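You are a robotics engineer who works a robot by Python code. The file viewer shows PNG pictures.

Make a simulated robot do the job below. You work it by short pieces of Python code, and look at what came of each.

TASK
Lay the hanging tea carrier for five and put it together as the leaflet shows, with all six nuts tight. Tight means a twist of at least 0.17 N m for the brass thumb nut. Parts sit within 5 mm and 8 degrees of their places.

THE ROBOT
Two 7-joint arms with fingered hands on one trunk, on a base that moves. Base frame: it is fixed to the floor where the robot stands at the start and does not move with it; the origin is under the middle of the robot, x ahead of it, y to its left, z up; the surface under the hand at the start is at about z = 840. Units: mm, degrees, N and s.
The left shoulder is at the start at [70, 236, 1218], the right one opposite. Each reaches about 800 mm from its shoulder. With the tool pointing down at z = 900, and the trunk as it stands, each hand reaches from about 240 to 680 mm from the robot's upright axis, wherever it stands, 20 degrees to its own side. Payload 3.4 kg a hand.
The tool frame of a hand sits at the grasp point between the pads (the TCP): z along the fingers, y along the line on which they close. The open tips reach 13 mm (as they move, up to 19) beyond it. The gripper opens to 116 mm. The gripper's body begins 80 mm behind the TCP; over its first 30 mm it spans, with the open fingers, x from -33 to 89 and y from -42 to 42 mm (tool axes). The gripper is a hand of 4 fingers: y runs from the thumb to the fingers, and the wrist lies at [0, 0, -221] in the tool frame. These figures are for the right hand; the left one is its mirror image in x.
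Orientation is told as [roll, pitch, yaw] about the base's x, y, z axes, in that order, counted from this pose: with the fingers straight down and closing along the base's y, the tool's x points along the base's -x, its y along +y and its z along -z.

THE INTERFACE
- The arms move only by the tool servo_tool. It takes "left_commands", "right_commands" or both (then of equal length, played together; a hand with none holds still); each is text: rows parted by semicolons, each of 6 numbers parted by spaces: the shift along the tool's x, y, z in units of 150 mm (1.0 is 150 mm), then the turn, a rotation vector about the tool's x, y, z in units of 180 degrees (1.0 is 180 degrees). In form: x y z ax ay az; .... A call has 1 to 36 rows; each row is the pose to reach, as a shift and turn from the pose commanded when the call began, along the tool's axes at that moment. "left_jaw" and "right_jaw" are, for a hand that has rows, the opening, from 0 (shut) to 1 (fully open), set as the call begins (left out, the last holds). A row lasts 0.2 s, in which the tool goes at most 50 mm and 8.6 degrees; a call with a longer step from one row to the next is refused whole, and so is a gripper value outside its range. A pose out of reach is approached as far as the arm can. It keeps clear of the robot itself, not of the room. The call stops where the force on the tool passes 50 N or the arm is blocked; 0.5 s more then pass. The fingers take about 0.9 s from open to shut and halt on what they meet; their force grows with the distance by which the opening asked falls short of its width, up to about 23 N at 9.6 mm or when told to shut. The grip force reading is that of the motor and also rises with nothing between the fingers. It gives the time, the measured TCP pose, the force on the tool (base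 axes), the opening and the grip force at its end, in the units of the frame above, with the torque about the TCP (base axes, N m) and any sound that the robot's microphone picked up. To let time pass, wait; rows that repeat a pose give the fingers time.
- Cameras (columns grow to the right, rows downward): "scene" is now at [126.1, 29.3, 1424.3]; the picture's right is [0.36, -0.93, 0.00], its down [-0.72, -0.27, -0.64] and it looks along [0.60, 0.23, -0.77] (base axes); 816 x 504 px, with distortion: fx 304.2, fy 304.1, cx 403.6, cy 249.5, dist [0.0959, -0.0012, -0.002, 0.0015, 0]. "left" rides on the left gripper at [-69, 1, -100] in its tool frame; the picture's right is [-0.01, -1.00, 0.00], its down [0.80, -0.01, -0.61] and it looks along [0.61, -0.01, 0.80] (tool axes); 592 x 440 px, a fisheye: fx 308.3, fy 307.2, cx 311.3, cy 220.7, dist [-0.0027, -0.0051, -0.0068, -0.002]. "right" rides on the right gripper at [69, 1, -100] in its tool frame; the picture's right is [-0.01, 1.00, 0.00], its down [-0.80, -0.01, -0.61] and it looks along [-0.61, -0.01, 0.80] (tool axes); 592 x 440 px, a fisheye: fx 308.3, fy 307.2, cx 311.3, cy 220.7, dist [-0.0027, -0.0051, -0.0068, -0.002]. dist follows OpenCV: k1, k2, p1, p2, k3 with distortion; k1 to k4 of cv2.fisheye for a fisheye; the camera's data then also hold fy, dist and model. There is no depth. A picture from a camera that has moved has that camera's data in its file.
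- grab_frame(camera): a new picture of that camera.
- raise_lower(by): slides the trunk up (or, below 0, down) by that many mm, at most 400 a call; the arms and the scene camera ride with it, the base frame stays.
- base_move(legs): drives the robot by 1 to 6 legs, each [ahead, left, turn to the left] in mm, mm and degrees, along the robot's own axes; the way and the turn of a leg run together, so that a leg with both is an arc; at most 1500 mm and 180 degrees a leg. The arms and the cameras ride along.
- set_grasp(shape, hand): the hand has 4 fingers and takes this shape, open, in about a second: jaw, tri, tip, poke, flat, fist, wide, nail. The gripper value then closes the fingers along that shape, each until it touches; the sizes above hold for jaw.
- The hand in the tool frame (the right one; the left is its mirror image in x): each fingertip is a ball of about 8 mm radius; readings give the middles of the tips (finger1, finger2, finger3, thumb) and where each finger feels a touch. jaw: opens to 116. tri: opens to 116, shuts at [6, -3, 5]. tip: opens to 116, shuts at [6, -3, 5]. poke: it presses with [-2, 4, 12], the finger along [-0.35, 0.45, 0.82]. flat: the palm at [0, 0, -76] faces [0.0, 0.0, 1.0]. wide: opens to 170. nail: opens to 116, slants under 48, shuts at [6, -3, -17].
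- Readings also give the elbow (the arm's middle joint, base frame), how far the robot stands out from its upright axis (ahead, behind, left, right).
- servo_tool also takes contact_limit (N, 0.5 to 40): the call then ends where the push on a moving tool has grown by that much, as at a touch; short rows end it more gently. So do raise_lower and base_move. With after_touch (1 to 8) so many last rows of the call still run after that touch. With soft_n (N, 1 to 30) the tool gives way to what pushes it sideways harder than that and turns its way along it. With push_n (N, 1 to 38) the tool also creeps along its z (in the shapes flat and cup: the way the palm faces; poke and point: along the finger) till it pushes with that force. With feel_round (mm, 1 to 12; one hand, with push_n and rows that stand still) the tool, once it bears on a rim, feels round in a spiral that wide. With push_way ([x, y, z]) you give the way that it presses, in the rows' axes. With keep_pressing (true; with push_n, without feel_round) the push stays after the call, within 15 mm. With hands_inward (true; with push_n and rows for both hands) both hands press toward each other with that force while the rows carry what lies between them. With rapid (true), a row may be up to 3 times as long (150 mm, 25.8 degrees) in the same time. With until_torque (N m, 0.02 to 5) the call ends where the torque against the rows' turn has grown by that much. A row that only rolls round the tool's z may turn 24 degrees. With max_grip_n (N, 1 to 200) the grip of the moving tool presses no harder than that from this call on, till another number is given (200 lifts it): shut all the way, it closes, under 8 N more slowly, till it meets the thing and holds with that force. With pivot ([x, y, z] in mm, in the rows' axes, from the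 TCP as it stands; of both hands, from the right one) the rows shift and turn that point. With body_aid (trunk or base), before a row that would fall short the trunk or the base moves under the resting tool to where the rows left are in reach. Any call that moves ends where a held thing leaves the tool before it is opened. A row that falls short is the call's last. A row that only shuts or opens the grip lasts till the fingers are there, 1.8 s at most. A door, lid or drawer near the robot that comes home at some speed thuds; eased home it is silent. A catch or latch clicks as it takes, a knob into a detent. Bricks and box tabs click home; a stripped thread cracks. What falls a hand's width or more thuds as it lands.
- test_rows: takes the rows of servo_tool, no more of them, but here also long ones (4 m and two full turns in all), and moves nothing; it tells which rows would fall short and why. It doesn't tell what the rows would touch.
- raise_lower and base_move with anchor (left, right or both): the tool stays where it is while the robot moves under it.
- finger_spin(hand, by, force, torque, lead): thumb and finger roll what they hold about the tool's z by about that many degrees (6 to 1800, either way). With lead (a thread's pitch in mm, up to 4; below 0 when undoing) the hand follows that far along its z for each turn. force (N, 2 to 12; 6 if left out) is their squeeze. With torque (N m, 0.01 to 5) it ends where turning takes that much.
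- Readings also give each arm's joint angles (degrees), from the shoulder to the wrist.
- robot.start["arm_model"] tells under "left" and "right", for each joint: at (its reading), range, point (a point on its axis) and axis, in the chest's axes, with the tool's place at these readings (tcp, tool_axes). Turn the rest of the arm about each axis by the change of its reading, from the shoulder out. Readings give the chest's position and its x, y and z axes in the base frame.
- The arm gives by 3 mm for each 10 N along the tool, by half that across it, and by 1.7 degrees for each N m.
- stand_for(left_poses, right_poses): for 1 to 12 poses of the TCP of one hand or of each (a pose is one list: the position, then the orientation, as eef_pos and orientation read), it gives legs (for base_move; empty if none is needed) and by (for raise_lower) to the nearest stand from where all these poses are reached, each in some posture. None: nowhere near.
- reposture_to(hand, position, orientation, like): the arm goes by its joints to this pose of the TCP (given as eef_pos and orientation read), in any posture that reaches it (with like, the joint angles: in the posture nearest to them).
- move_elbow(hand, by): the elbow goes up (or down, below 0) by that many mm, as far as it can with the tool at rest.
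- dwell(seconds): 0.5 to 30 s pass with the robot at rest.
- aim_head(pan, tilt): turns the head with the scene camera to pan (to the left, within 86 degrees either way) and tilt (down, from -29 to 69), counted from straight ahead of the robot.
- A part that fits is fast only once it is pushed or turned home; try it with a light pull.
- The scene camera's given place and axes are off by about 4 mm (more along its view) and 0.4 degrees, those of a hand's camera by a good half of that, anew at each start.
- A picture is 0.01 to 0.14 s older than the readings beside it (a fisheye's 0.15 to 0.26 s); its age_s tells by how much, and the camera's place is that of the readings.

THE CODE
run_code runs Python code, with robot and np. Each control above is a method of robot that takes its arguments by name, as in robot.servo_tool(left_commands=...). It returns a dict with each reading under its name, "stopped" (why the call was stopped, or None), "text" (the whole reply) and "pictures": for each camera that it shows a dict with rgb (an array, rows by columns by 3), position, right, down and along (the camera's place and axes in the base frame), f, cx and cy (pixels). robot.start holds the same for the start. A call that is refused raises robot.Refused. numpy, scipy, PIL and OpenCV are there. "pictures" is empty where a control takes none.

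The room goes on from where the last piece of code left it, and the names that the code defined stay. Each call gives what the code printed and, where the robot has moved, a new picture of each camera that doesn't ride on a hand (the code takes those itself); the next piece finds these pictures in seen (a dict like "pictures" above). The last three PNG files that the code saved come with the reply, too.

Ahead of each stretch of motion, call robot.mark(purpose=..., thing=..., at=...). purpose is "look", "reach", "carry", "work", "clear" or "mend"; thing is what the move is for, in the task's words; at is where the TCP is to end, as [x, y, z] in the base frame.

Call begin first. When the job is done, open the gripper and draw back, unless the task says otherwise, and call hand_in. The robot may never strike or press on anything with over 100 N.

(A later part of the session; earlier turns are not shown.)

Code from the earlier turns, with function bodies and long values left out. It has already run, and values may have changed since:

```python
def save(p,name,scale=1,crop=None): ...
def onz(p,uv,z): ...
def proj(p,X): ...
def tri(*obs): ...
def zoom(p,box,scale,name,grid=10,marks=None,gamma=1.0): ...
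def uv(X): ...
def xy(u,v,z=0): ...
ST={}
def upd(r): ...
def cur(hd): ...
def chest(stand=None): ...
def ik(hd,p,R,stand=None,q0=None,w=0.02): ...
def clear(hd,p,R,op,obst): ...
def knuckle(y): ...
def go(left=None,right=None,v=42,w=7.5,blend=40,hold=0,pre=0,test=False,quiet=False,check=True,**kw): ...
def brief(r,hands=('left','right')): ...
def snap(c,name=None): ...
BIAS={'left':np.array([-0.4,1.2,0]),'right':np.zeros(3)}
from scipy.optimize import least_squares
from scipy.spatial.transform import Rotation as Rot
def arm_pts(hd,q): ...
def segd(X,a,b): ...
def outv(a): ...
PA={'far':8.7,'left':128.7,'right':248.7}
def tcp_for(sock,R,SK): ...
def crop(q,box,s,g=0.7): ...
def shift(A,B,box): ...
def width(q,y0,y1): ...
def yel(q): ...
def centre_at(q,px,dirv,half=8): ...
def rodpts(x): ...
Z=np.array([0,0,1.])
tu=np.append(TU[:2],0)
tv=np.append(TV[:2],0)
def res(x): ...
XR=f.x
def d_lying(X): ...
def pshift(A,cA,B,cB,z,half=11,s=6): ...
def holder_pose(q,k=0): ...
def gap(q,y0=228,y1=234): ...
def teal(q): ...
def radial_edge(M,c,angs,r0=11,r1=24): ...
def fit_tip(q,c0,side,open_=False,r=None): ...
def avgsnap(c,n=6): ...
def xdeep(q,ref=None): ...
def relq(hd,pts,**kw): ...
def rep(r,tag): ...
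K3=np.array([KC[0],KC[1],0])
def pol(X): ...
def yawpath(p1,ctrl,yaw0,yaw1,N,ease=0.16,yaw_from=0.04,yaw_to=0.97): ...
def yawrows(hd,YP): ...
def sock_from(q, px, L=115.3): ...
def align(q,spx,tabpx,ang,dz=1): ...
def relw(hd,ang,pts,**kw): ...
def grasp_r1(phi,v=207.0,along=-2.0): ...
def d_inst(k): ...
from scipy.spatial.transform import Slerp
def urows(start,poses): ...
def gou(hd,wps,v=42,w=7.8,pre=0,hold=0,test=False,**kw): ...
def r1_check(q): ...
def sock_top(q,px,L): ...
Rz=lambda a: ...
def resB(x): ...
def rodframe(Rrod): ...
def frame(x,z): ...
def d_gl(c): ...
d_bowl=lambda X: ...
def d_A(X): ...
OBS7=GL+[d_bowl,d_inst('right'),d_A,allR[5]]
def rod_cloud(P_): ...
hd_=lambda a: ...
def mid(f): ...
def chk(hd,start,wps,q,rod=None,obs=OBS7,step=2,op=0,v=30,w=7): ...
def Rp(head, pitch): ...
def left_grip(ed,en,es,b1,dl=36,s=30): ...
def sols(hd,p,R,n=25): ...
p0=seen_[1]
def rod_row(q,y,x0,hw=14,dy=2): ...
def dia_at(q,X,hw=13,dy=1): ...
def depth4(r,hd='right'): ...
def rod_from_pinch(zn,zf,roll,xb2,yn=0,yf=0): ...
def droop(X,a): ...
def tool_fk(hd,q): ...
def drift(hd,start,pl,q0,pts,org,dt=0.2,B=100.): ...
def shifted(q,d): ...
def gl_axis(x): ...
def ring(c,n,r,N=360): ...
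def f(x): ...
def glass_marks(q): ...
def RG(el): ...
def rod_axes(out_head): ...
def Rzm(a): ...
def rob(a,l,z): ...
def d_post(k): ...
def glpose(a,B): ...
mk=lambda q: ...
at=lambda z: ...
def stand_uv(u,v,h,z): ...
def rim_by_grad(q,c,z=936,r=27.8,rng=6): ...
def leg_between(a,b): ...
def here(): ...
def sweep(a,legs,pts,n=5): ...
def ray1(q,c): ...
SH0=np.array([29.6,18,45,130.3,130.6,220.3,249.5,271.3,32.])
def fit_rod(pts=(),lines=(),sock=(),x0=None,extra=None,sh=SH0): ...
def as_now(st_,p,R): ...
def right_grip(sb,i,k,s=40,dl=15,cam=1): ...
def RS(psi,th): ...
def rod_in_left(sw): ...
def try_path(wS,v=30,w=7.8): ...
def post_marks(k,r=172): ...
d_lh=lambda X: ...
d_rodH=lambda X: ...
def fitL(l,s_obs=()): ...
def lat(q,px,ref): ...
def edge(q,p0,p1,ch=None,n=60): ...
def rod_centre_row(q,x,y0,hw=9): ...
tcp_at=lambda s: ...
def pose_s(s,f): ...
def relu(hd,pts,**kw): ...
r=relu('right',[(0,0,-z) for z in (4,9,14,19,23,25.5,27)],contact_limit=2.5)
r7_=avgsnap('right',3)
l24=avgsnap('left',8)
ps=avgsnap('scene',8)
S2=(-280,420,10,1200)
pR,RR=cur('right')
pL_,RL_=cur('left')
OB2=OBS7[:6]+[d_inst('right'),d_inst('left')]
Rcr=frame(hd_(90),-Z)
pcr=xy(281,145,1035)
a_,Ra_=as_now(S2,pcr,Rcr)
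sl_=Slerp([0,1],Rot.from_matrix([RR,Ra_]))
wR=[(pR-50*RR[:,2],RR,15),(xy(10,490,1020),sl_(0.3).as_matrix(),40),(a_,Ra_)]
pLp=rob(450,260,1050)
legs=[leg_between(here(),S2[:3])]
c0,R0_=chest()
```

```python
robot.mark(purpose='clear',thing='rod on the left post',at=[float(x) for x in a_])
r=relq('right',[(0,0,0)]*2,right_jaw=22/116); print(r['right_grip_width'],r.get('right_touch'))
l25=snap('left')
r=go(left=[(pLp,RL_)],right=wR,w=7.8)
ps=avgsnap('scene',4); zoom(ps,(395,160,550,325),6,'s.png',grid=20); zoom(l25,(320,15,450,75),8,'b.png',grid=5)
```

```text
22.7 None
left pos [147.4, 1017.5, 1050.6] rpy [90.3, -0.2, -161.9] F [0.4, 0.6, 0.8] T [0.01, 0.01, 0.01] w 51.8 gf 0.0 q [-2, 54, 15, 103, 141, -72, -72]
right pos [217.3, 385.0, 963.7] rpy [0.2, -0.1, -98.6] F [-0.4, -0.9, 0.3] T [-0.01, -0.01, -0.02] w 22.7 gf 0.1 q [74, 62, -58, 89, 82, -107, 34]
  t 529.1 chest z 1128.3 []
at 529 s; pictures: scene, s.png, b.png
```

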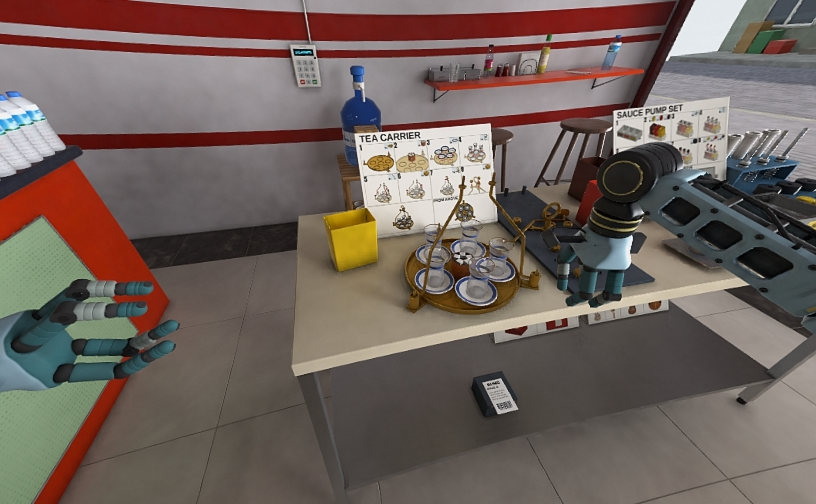

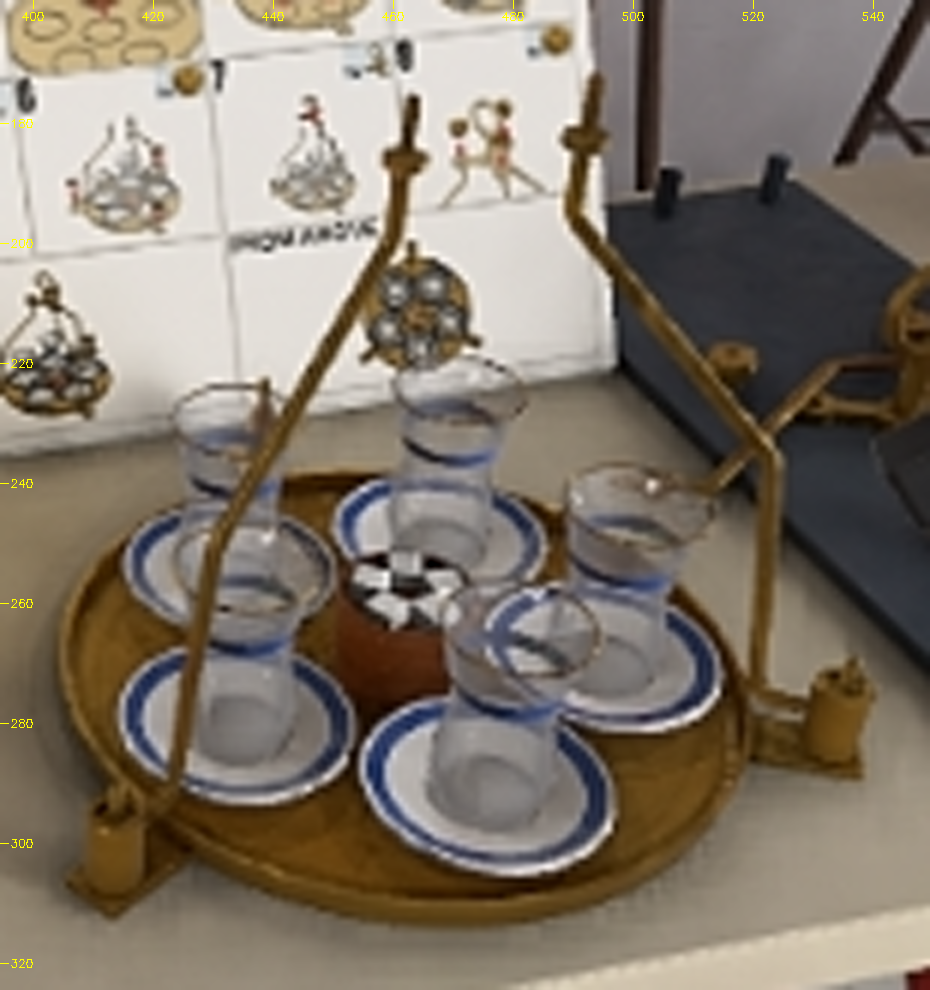

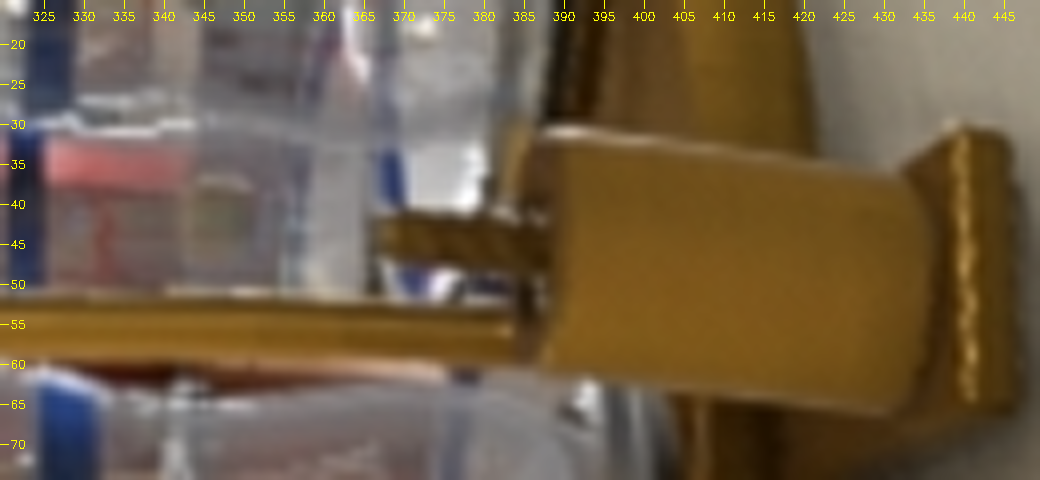

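```python
robot.mark(purpose='mend',thing='rod that fell on the board: make room by sliding the crown',at=[float(x) for x in xy(281,145,925)])
r=upd(robot.raise_lower(by=72)); r=upd(robot.aim_head(pan=-20,tilt=48))
r=upd(robot.base_move(legs=legs)); brief(r); print(here(),r['stopped'])
```

```text
left pos [337.5, 819.5, 1122.5] rpy [90.3, -0.2, -145.0] F [-0.3, -0.3, 0.1] T [0.02, 0.01, 0.0] w 51.8 gf 0.1 q [-2, 54, 15, 104, 141, -72, -71]
right pos [590.1, 232.4, 1035.5] rpy [0.2, -0.2, -81.8] F [-0.5, 0.1, 0.6] T [0.03, -0.03, 0.0] w 22.7 gf 0.0 q [75, 62, -60, 89, 82, -106, 34]
  t 534.7 chest z 1199.0 []
(np.float64(-278.6894969929569), np.float64(419.3055008738082), 10.2) None
at 535 s; pictures: scene
```

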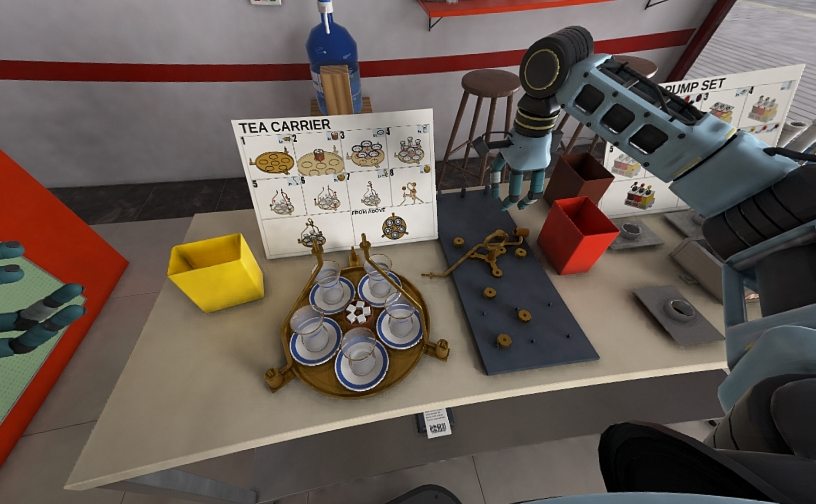

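```python
rA=avgsnap('right',6); sA_=avgsnap('scene',8); lA_=avgsnap('left',4)
save(rA,'r.png',2); save(lA_,'l.png',1.6); zoom(sA_,(280,170,600,360),4,'s.png',grid=20)
```

```text
at 535 s; pictures: r.png, l.png, s.png
```

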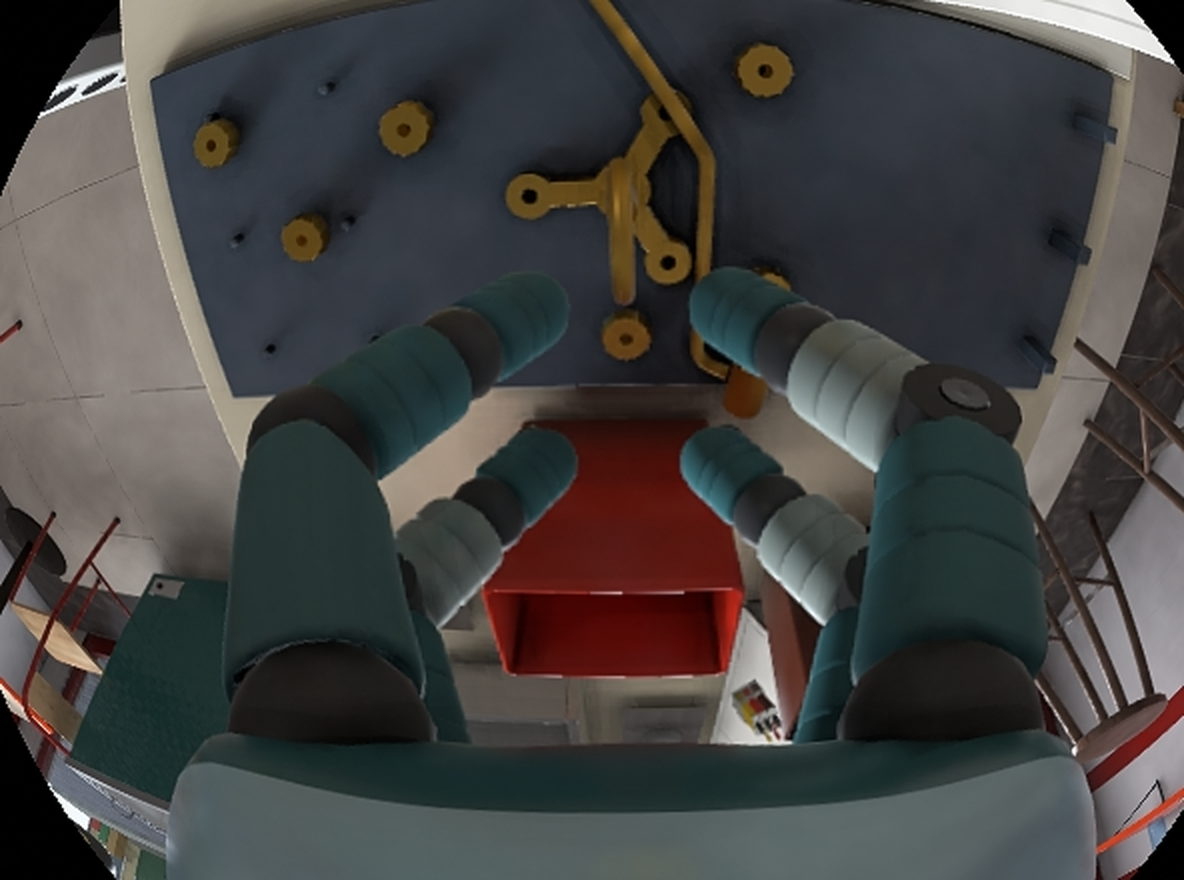

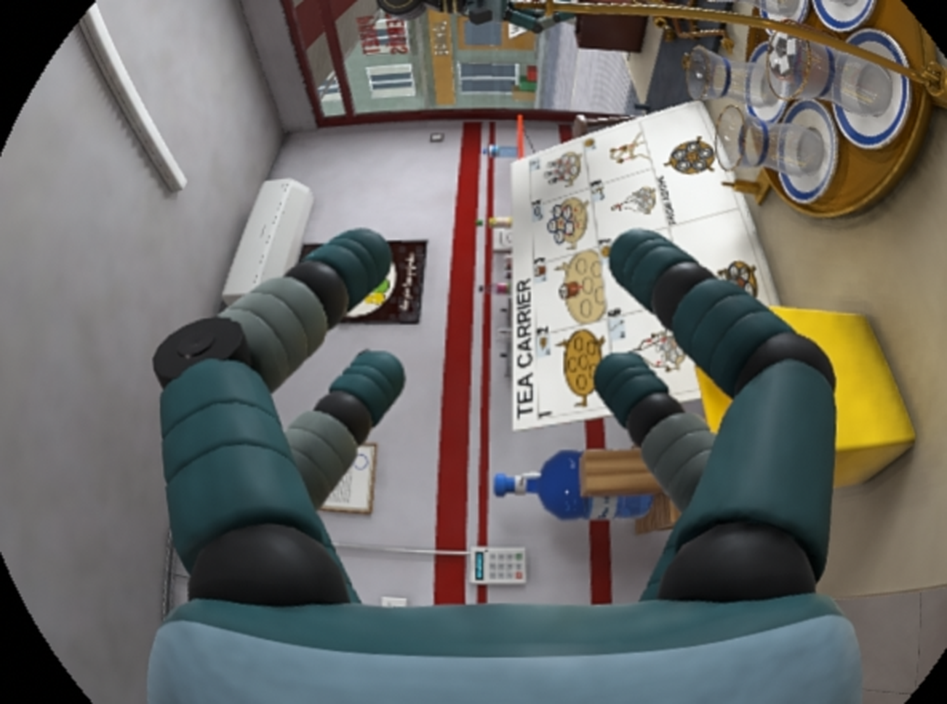

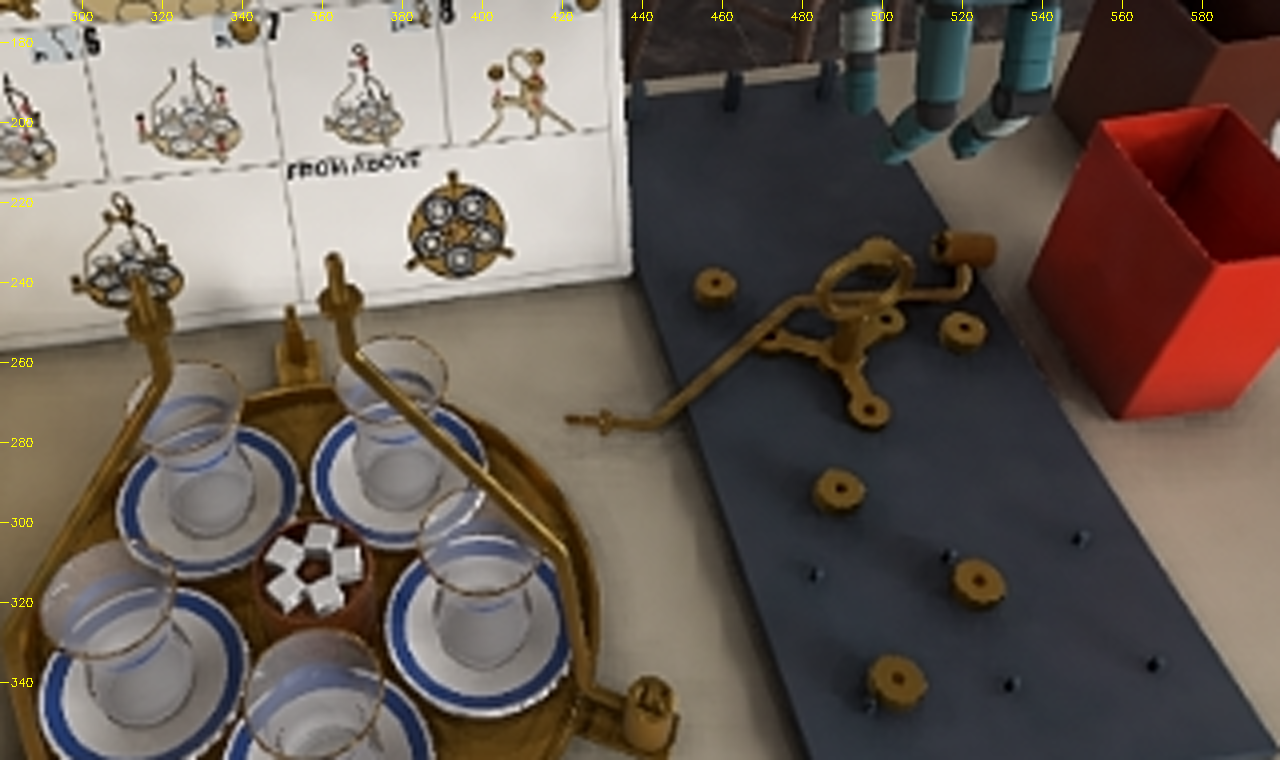

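```python
PA_,RA_=rodpts(np.r_[XR[:6],SH0]) if len(XR)>=6 and np.ndim(XR)==1 else (None,None)
print(type(XR),np.shape(XR))
zoom(rA,(240,0,410,215),5.5,'a.png',grid=10,gamma=0.75); zoom(sA_,(415,215,540,290),10,'b.png',grid=10,gamma=0.75)
```

```text
<class 'numpy.ndarray'> (15,)
at 535 s; pictures: a.png, b.png
```

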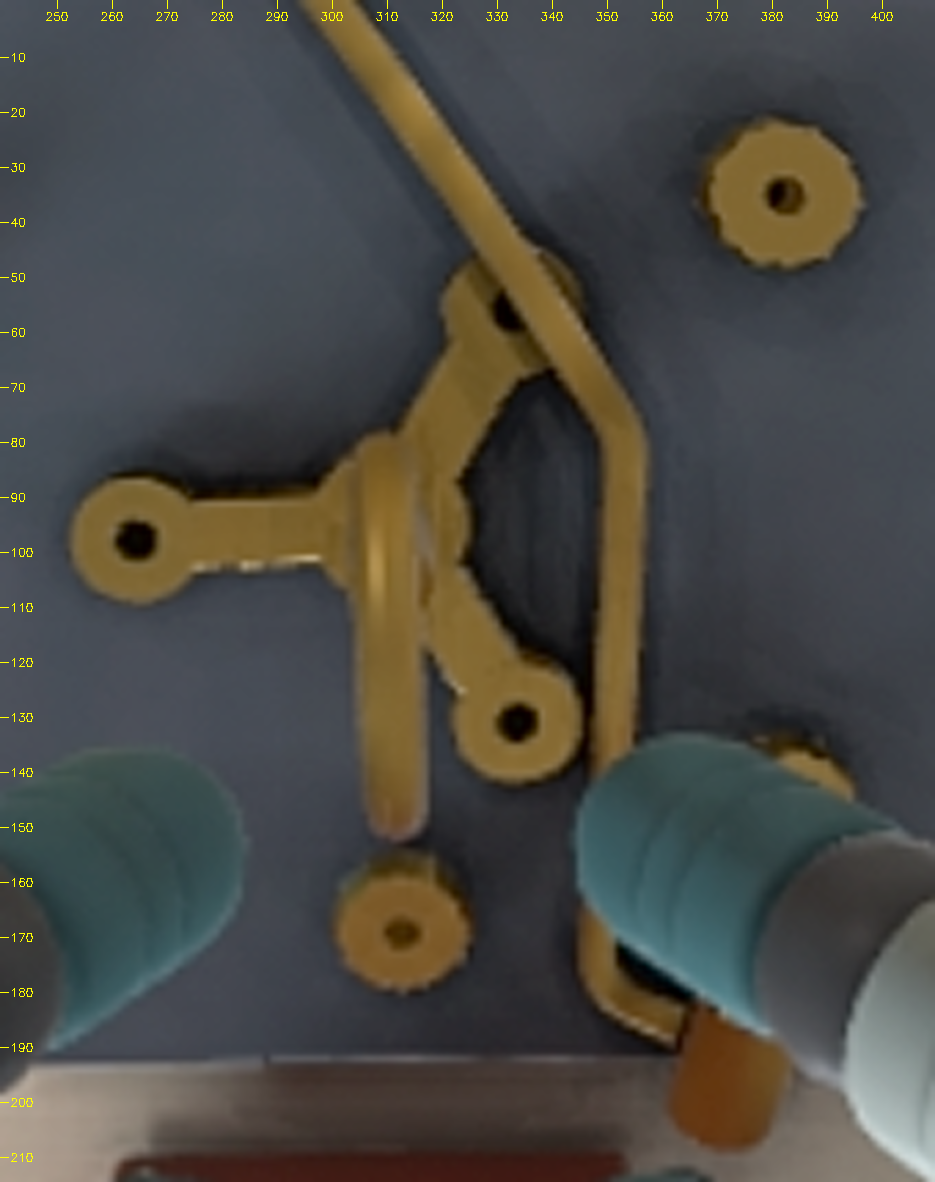

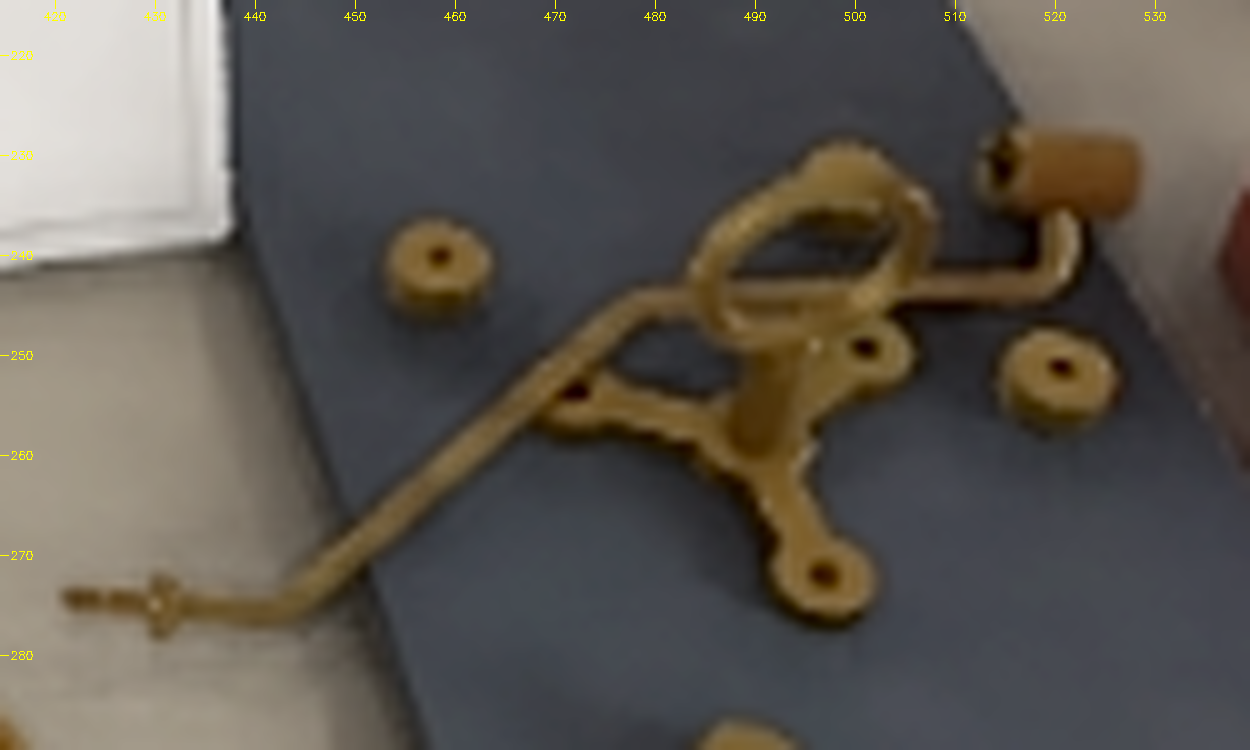

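```python
pR,RR=cur('right'); rb_=shifted(rA,-RR@np.array(BIAS['right']))
LM={'c1':((264.3,97.8),(496.9,272)),'c2':((333.6,130.8),(501,249.2)),'nD':((312.6,169),(520.6,251.1)),'nF':((382.3,35),(458.4,240.1)),'nC':((202,65),(489.5,291.6))}
for k,(a,b) in LM.items():
    X,e=tri((rb_,a),(sA_,b)); print(k,np.round(uv(X),1),e,np.round(uv(onz(rb_,a,859 if k[0]=='c' else 867.5)),1))
def align_cam(q,pairs):
    def f(d): return np.concatenate([(proj(shifted(q,d),X)[0]-px) for X,px in pairs]+[d*0.1])
    return shifted(q,least_squares(f,np.zeros(3)).x)
sb_=align_cam(sA_,[(onz(rb_,a,858.5 if k[0]=='c' else 867),np.array(b)) for k,(a,b) in LM.items()]); print(sb_['position']-sA_['position'])
xA,PA_,RA_,res_=fit_rod(pts=[(rb_,'b1',(353.3,76.5),1.2),(sb_,'b1',(478.3,244.7),1.5),(sb_,'b2',(443.5,275.8),2),(sb_,'col',(430.7,275.2),1),(sb_,'tip',(420.8,274.3),1),(sb_,'st',(515,231.5),1),(p0,'col',(295.2,188.6),2),(p0,'tip',(295.6,174),2)],
  lines=[(rb_,('b1','b2'),(299.5,0),0.4),(rb_,('b1','b2'),(329,42.5),0.4),(rb_,('f1','b1'),(352.7,100),0.4),(rb_,('f1','b1'),(351.2,132),0.4),(rb_,('f1','b1'),(348.4,172),0.6),(rb_,('sb','st'),(372,198),0.6),(sb_,('b1','b2'),(460,261),0.7),(sb_,('f1','b1'),(512,243.1),0.7),(sb_,('sb','st'),(524,232),0.7)],x0=XR[:6])
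print(np.round(res_,1)); print({k:np.round(uv(v),1).tolist() for k,v in PA_.items()}); print('plane normal tilt',np.degrees(np.arccos(abs(RA_[2,1]))),'i z',np.degrees(np.arcsin(RA_[2,0])),'k z',np.degrees(np.arcsin(RA_[2,2])))
print('ring ends',np.round(uv(onz(rb_,(309.7,78.5),922)),1),np.round(uv(onz(rb_,(311.3,152),927)),1))
for px in ((163,44),(174,111),(119,119),(135,174),(189,169),(107,72),(152,120),(386,143)): print(px,np.round(uv(onz(rb_,px,860))))
```

```text
c1 [241.  142.4 856.9] [0.5 0.5] [241.2 142.4 859. ]
c2 [305.1 107.9 857.9] [0.5 0.5] [304.9 107.9 859. ]
nD [284.6  70.9 866.9] [0.4 0.4] [284.5  70.7 867.5]
nF [344.6 202.6 865. ] [0.6 0.6] [343.8 202.3 867.5]
nC [188.  180.6 864.5] [0.8 0.8] [188.8 180.2 867.5]
[ 2.1 -1.9 -1.1]
[ 1.  -2.5  0.6  0.2  0.1  0.1 -0.3  1.  -0.4  0.   1.2 -0.1 -0.4  0.  -0.3  0.6 -0.   0.6 -1.   0.4 -0.2 -0.7 -0.   0.   1.2 -0.7 -0.9  0.  -0.   1.1 -0.6
  0.3  0.2]
{'sb': [346.7, 24.7, 861.1], 'st': [350.5, 55.9, 866.9], 'f0': [348.9, 42.3, 864.4], 'f1': [322.0, 47.6, 853.1], 'b1': [321.2, 160.0, 867.6], 'b2': [254.1, 263.2, 851.2], 'col': [257.5, 291.7, 856.5], 'tip': [260.0, 313.0, 860.5]}
plane normal tilt 25.029128000370044 i z -22.467959912494404 k z 10.457486169499047
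ring ends [282.7 171.9 922. ] [283.3 117.  927. ]
(163, 44) [150. 206. 860.]
(174, 111) [151. 138. 860.]
(119, 119) [ 83. 138. 860.]
(135, 174) [ 84.  70. 860.]
(189, 169) [154.  72. 860.]
(107, 72) [ 81. 192. 860.]
(152, 120) [124. 131. 860.]
(386, 143) [357.  96. 860.]
at 535 s; pictures: none, as the robot has not moved
```

```python
import inspect
qR=snap('right'); qS=snap('scene')
save(qR,'a.png',2); save(qS,'b.png',1.6)
```

```text
at 535 s; pictures: a.png, b.png
```

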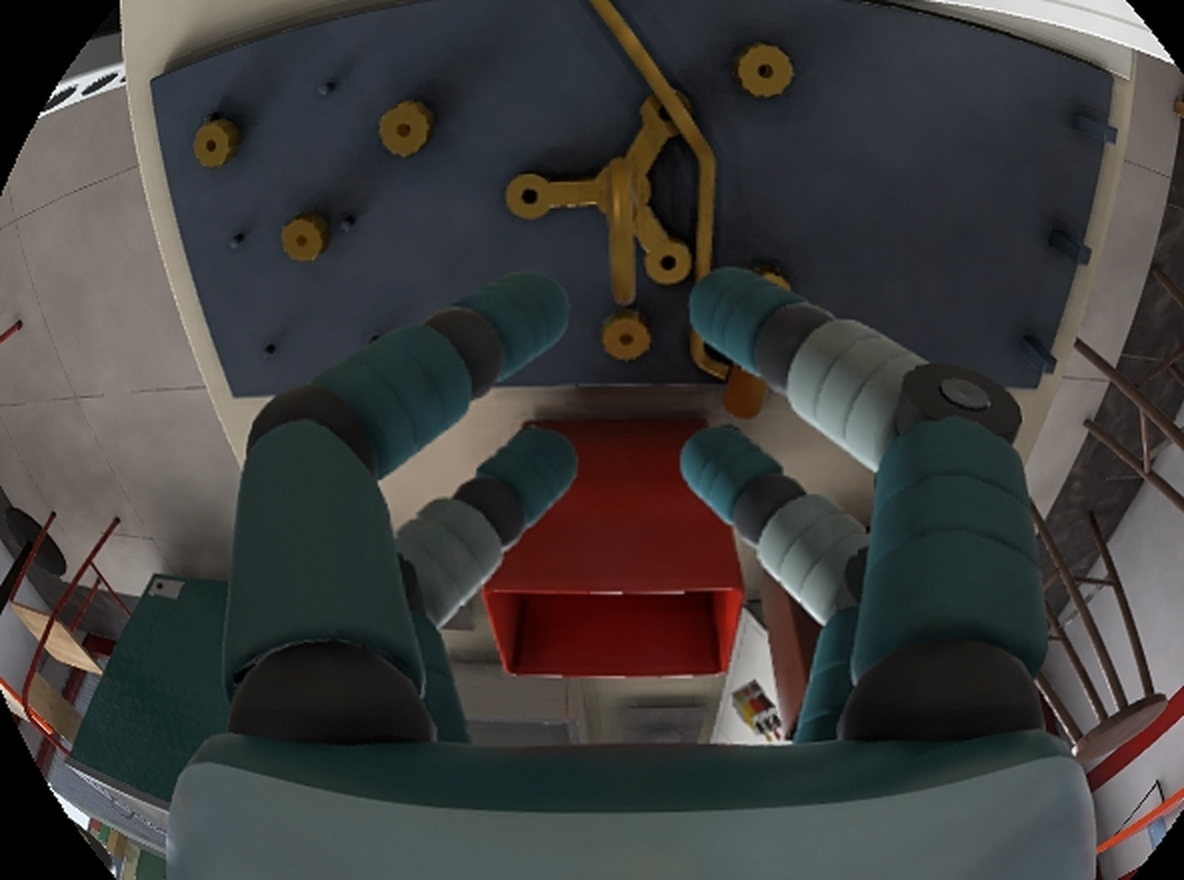

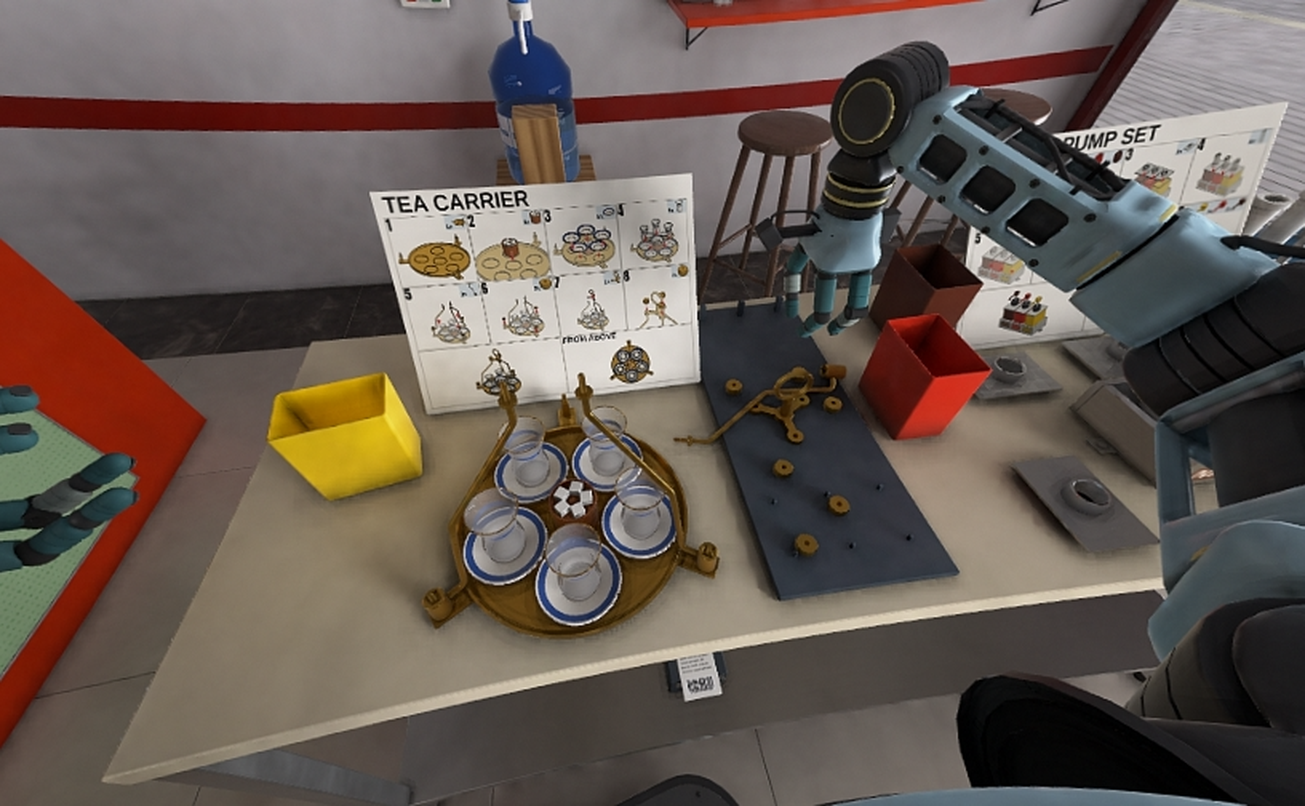

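```python
import time
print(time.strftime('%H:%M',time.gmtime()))
print(SH0, [np.round(knuckle(y),1) for y in (8,10,14,19,25)])
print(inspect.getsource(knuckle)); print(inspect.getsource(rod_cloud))
postF=K3+171.5*outv(PA['far']); postF=np.array([postF[0],postF[1],845.]); print(uv(postF),postF)
i_,k_,ed_,en_,es_=rod_axes(0)
def rodframe_grip(a,b,dl):
    # a,b: (inward,height) of the two pairs; tool x from a to b, tool z = +v leaned by dl
    A=a[0]*i_+a[1]*k_; B=b[0]*i_+b[1]*k_; x=(B-A)/np.linalg.norm(B-A); n=np.cross(x,tv); n*=np.sign(n@i_)
    z=np.cos(np.radians(dl))*tv+np.sin(np.radians(dl))*n
    R=frame(x,z); return (A+B)/2-4.6*R[:,2],R
def onrod(s):  # s: way from bend1, + up the diagonal
    b1=np.array([SH0[2],SH0[3]]); f=np.array([SH0[0],SH0[1]]); b2=np.array([SH0[4],SH0[5]])
    return b1+s*(b2-b1)/np.linalg.norm(b2-b1) if s>0 else b1+s*(b1-f)/np.linalg.norm(b1-f)
print(len(OBS7))
for (s0,s1) in[(-45,-7),(-41,-3),(-20,20),(3,41),(10,48)]:
  for dl in(0,10,20,30,40):
    p,R=rodframe_grip(onrod(s0),onrod(s1),dl)
    q,e=ik('right',postF+p,R,None,[75,62,-60,89,82,-60,34])
    print((s0,s1),dl,'closed',np.round(clear('right',postF+p,R,4,OBS7)).astype(int),'open14',int(clear('right',postF+p,R,18,OBS7).min()),np.round(q),round(e,1))
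```

```text
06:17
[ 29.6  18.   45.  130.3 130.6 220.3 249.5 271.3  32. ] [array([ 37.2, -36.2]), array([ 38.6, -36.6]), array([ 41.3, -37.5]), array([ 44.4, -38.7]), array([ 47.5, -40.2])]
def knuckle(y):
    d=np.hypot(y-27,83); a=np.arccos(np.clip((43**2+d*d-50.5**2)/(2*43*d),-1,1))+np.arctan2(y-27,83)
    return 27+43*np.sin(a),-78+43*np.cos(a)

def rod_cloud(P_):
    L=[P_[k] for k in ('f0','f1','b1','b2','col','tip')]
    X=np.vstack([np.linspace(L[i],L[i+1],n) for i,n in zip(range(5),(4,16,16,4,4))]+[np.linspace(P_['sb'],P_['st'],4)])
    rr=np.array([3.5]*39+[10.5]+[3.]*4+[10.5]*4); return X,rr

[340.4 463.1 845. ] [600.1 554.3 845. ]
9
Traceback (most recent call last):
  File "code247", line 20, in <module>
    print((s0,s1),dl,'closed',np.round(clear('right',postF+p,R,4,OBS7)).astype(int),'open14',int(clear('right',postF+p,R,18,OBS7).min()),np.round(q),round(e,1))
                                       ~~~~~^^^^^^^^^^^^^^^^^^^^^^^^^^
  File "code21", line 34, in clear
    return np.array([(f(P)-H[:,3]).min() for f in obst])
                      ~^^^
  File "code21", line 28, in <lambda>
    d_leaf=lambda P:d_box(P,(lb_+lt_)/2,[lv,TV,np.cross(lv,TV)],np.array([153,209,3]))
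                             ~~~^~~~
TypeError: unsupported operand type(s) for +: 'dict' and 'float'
at 535 s; pictures: none, as the robot has not moved
```

```python
def mk_box(c,ax,h):
    c=np.array(c,float); A=np.array(ax,float); h=np.array(h,float)
    def f(P):
        q=np.abs((np.atleast_2d(P)-c)@A.T)-h
        return np.linalg.norm(np.maximum(q,0),axis=1)+np.minimum(q.max(1),0)
    return f
def mk_cyl(c,r,z0,z1):
    c=np.array(c[:2],float)
    def f(P):
        P=np.atleast_2d(P); a=np.linalg.norm(P[:,:2]-c,axis=1)-r; b=np.maximum(P[:,2]-z1,z0-P[:,2])
        return np.hypot(np.maximum(a,0),np.maximum(b,0))+np.minimum(np.maximum(a,b),0)
    return f
def mk_cloud(X,rr):
    X=np.array(X,float); rr=np.array(rr,float)*np.ones(len(X))
    return lambda P:(np.linalg.norm(np.atleast_2d(P)[:,None]-X[None],axis=2)-rr).min(1)
def dense_rod(sb,i,k):
    pts=[(0,18),(29.6,18),(45,130.3),(130.6,220.3),(130.6,271.3)]; X=[];r=[]
    for a,b in zip(pts[:-1],pts[1:]):
        n=int(np.hypot(a[0]-b[0],a[1]-b[1])/4)+2
        for t in np.linspace(0,1,n): X.append(sb+(a[0]+(b[0]-a[0])*t)*i+(a[1]+(b[1]-a[1])*t)*k); r.append(3.5)
    for h in(8,16,24): X.append(sb+h*k); r.append(11.5)
    X.append(sb+130.6*i+249.5*k); r.append(8)
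    return np.array(X),np.array(r)
_a=xy(372,457,846); _b=xy(539,457,1098); _l=(_b-_a)/np.linalg.norm(_b-_a)
O_leaf=mk_box((_a+_b)/2,[_l,tv,np.cross(_l,tv)],[153,211,3])
GL=[(83.5,460.8),(143.2,380),(238.6,411.9),(237.7,512.4),(141.8,542.6)]
O_gl=[mk_cyl(xy(a,b,0),28,850,936) for a,b in GL]
O_sc=[mk_cyl(xy(a,b,0),49,845,862) for a,b in GL]
POST={k:np.r_[(K3+171.5*outv(PA[k]))[:2],845.] for k in PA}
O_rod={k:mk_cloud(*dense_rod(POST[k],-outv(PA[k]),Z)) for k in PA}
O_red=mk_box(xy(276,-30.5,905),[tu,tv,Z],[57,37.5,66]); O_yel=mk_box(xy(291,725,905),[tu,tv,Z],[42,56,66])
OF=O_gl+[O_rod['right'],O_rod['left'],O_leaf]
for (s0,s1) in[(-45,-7),(-41,-3),(-20,20),(3,41),(10,48)]:
  for dl in(0,10,20,30,40):
    p,R=rodframe_grip(onrod(s0),onrod(s1),dl)
    q,e=ik('right',postF+p,R,None,[75,62,-60,89,82,-60,34])
    print((s0,s1),dl,'closed',np.round(clear('right',postF+p,R,4,OF)).astype(int)[[2,3,5,7]],'open18',int(clear('right',postF+p,R,18,OF).min()),np.round(q),round(e,1))
```

```text
(-45, -7) 0 closed [-13  37 129  62] open18 -17 [ 35.  24. -31.  60. 128. -68. -14.] 0.0
(-45, -7) 10 closed [ -7  38 135  39] open18 -11 [ 46.  18. -33.  42. 126. -83. -18.] 0.0
(-45, -7) 20 closed [  1  40 141  10] open18 -2 [ 61.   8. -32.  12. 117. -98. -27.] 8.7
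(-45, -7) 30 closed [ 11  41 149 -17] open18 -16 [  63.    8.  -35.   11.  115. -102.  -27.] 30.8
(-45, -7) 40 closed [ 20  43 157 -41] open18 -40 [  65.    7.  -38.   11.  114. -106.  -27.] 52.8
(-41, -3) 0 closed [-13  36 127  64] open18 -18 [ 34.  24. -31.  62. 128. -67. -13.] 0.0
(-41, -3) 10 closed [ -7  38 132  41] open18 -11 [ 46.  19. -34.  43. 126. -82. -17.] 0.0
(-41, -3) 20 closed [  1  39 139  13] open18 -2 [ 61.   8. -32.  12. 117. -99. -27.] 7.3
(-41, -3) 30 closed [ 10  41 147 -14] open18 -13 [  63.    8.  -35.   11.  115. -102.  -26.] 29.5
(-41, -3) 40 closed [ 20  42 155 -38] open18 -38 [  66.    7.  -38.   11.  114. -106.  -27.] 51.6
(-20, 20) 0 closed [ -9  38 112  87] open18 -11 [ 32.  26. -29.  69. 126. -65. -26.] 0.0
(-20, 20) 10 closed [ -4  39 118  68] open18 -7 [ 42.  24. -34.  57. 125. -76. -27.] 0.0
(-20, 20) 20 closed [  4  40 123  49] open18 0 [ 53.  19. -38.  41. 122. -89. -30.] 0.0
(-20, 20) 30 closed [ 13  42 129  31] open18 10 [  68.    8.  -37.   12.  111. -102.  -40.] 5.3
(-20, 20) 40 closed [ 22  44 135  14] open18 14 [  70.    7.  -41.   11.  108. -106.  -39.] 23.7
(3, 41) 0 closed [  3  45  87 105] open18 0 [ 30.  27. -27.  75. 124. -64. -40.] 0.0
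(3, 41) 10 closed [ 9 47 98 98] open18 5 [ 39.  29. -34.  69. 123. -71. -37.] 0.0
(3, 41) 20 closed [ 17  48 105  89] open18 13 [ 49.  27. -40.  61. 121. -79. -36.] 0.0
(3, 41) 30 closed [ 25  49 111  81] open18 22 [ 57.  23. -44.  51. 117. -89. -37.] 0.0
(3, 41) 40 closed [ 35  51 116  74] open18 32 [ 67.  15. -47.  35. 111. -99. -40.] 0.1
(10, 48) 0 closed [  8  46  83 111] open18 4 [ 29.  28. -27.  78. 124. -63. -38.] 0.0
(10, 48) 10 closed [ 13  48  95 105] open18 10 [ 39.  30. -34.  72. 123. -70. -36.] 0.0
(10, 48) 20 closed [ 20  49 100  96] open18 17 [ 48.  28. -40.  64. 121. -78. -35.] 0.0
(10, 48) 30 closed [ 28  50 106  88] open18 25 [ 57.  24. -44.  54. 118. -88. -35.] 0.0
(10, 48) 40 closed [ 37  52 110  81] open18 34 [ 65.  17. -48.  40. 113. -98. -38.] 0.1
at 535 s; pictures: none, as the robot has not moved
```

```python
qR=avgsnap('right') ; qS=avgsnap('scene')
M=np.array([PA_[k] for k in('sb','st','f1','b1','b2','col','tip')])
zoom(qR,(240,0,420,220),5,'a.png',marks=proj(qR,M),gamma=0.7)
zoom(qS,(410,210,545,300),9,'b.png',marks=proj(qS,M),gamma=0.7)
for k in PA_: print(k,np.round(uv(PA_[k]),1))
```

```text
sb [346.7  24.7 861.1]
st [350.5  55.9 866.9]
f0 [348.9  42.3 864.4]
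f1 [322.   47.6 853.1]
b1 [321.2 160.  867.6]
b2 [254.1 263.2 851.2]
col [257.5 291.7 856.5]
tip [260.  313.  860.5]
at 535 s; pictures: a.png, b.png
```

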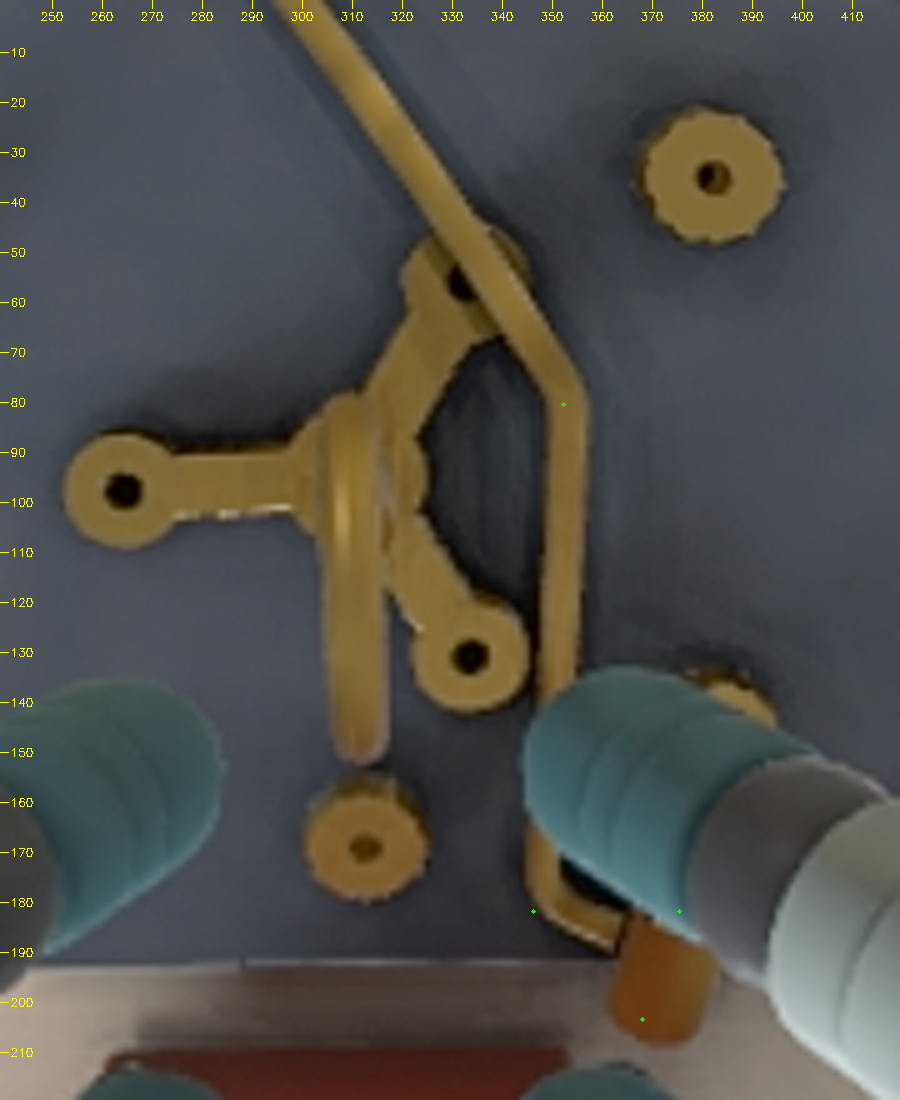

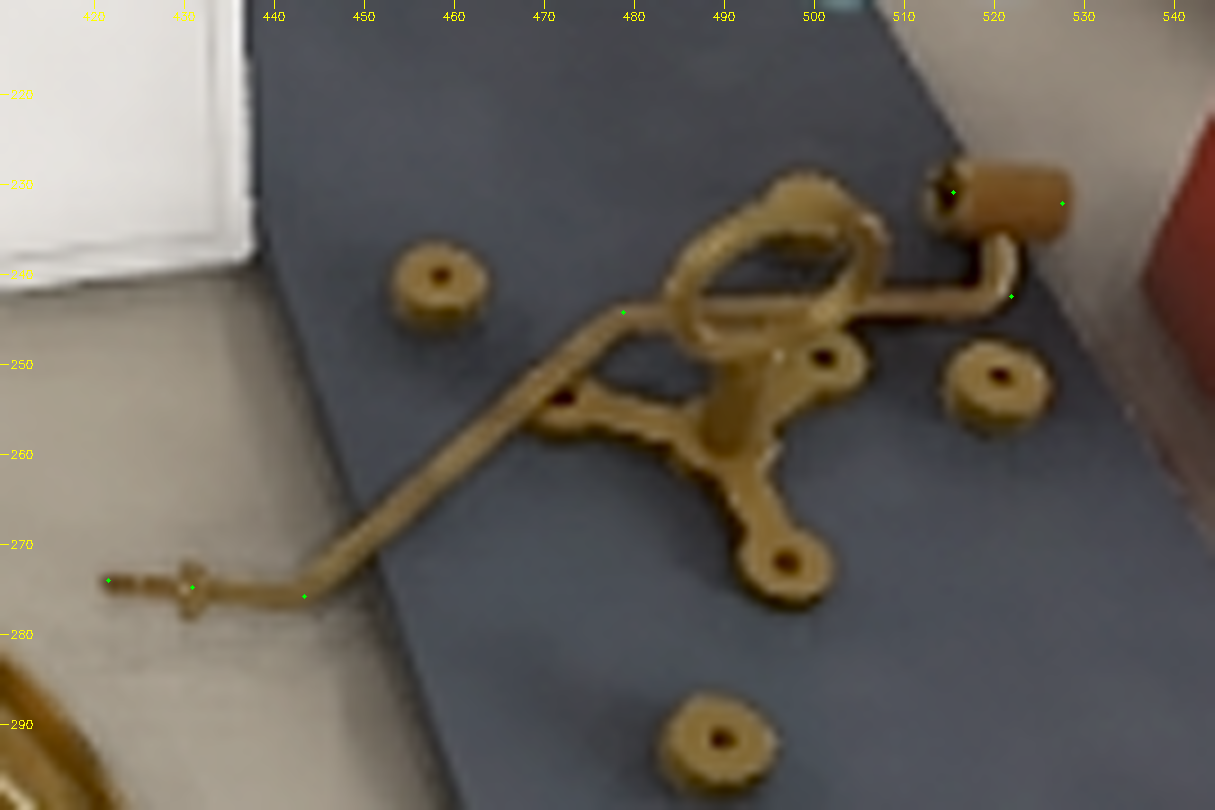

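```python
holesR=[(264.2,97.2),(333.3,130.5),(332.6,55.3)]; holesS=[(496.6,271.7),(500.8,248.9),(471.9,253.2)]
for a,b in zip(holesR,holesS):
    X,res=tri((qR,a),(qS,b)); print('hole',np.round(uv(X),1),res,np.round(uv(onz(qR,a,857)),1),np.round(uv(onz(qS,b,857)),1))
nutsR=[(382,34.5),(312.3,168.6)]; nutsS=[(458.2,239.8),(520.3,250.8)]
for a,b in zip(nutsR,nutsS):
    X,res=tri((qR,a),(qS,b)); print('nut',np.round(uv(X),1),res)
```

```text
hole [242.4 142.8 856.2] [0.2 0.2] [242.5 142.8 857. ] [241.9 143.3 857. ]
hole [306.4 108.1 857.4] [0.2 0.2] [306.4 107.8 857. ] [306.8 108.  857. ]
hole [304.5 180.9 857.5] [0.3 0.3] [304.6 181.1 857. ] [304.7 180.5 857. ]
nut [345.9 203.1 865.1] [0.2 0.2]
nut [285.9  71.1 866.4] [0.2 0.2]
at 535 s; pictures: none, as the robot has not moved
```

```python
CH=np.array([onz(qR,a,857) for a in holesR]); CC=CH.mean(0); print(np.round(uv(CC),1),np.linalg.norm(CH-CC,axis=1))
def ringpts(c,head,R,n=72):
    t=np.linspace(0,2*np.pi,n,endpoint=False); return c+R*(np.cos(t)[:,None]*hd_(head)+np.sin(t)[:,None]*Z)
pxS=[(485.2,242.5),(487.5,237.5),(492,233.7),(487.3,247.3),(492,248.2),(497,247),(502,244),(506.3,239),(505.3,234)]
def f(x):
    X=ringpts(np.r_[CC[:2],x[0]],x[2],x[1],720); o=[]
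    U=proj(qS,X)
    for p_ in pxS: o.append(np.linalg.norm(U-p_,axis=1).min()*2)
    U=proj(qR,X); d=np.linalg.norm(X-qR['position'],axis=1); rp=3.5/d*307
    o+=[(U[:,1]-rp).min()-77.7,(U[:,1]+rp).max()-152]
    return np.array(o)
s=least_squares(f,[920,23.5,91],diff_step=1e-3); print(s.x,np.round(s.fun,2))
X=ringpts(np.r_[CC[:2],s.x[0]],s.x[2],s.x[1],24)
zoom(qR,(270,60,350,170),8,'a.png',marks=proj(qR,X),gamma=0.7)
zoom(qS,(465,220,525,280),14,'b.png',marks=proj(qS,X),gamma=0.7)
```

```text
[284.5 143.9 857. ] [42.  42.2 42.3]
[916.5  24.6  90.7] [ 1.4  0.2  0.9  0.3  0.8  0.7  0.2  0.5  0.1 -1.  -0.6]
at 535 s; pictures: a.png, b.png
```

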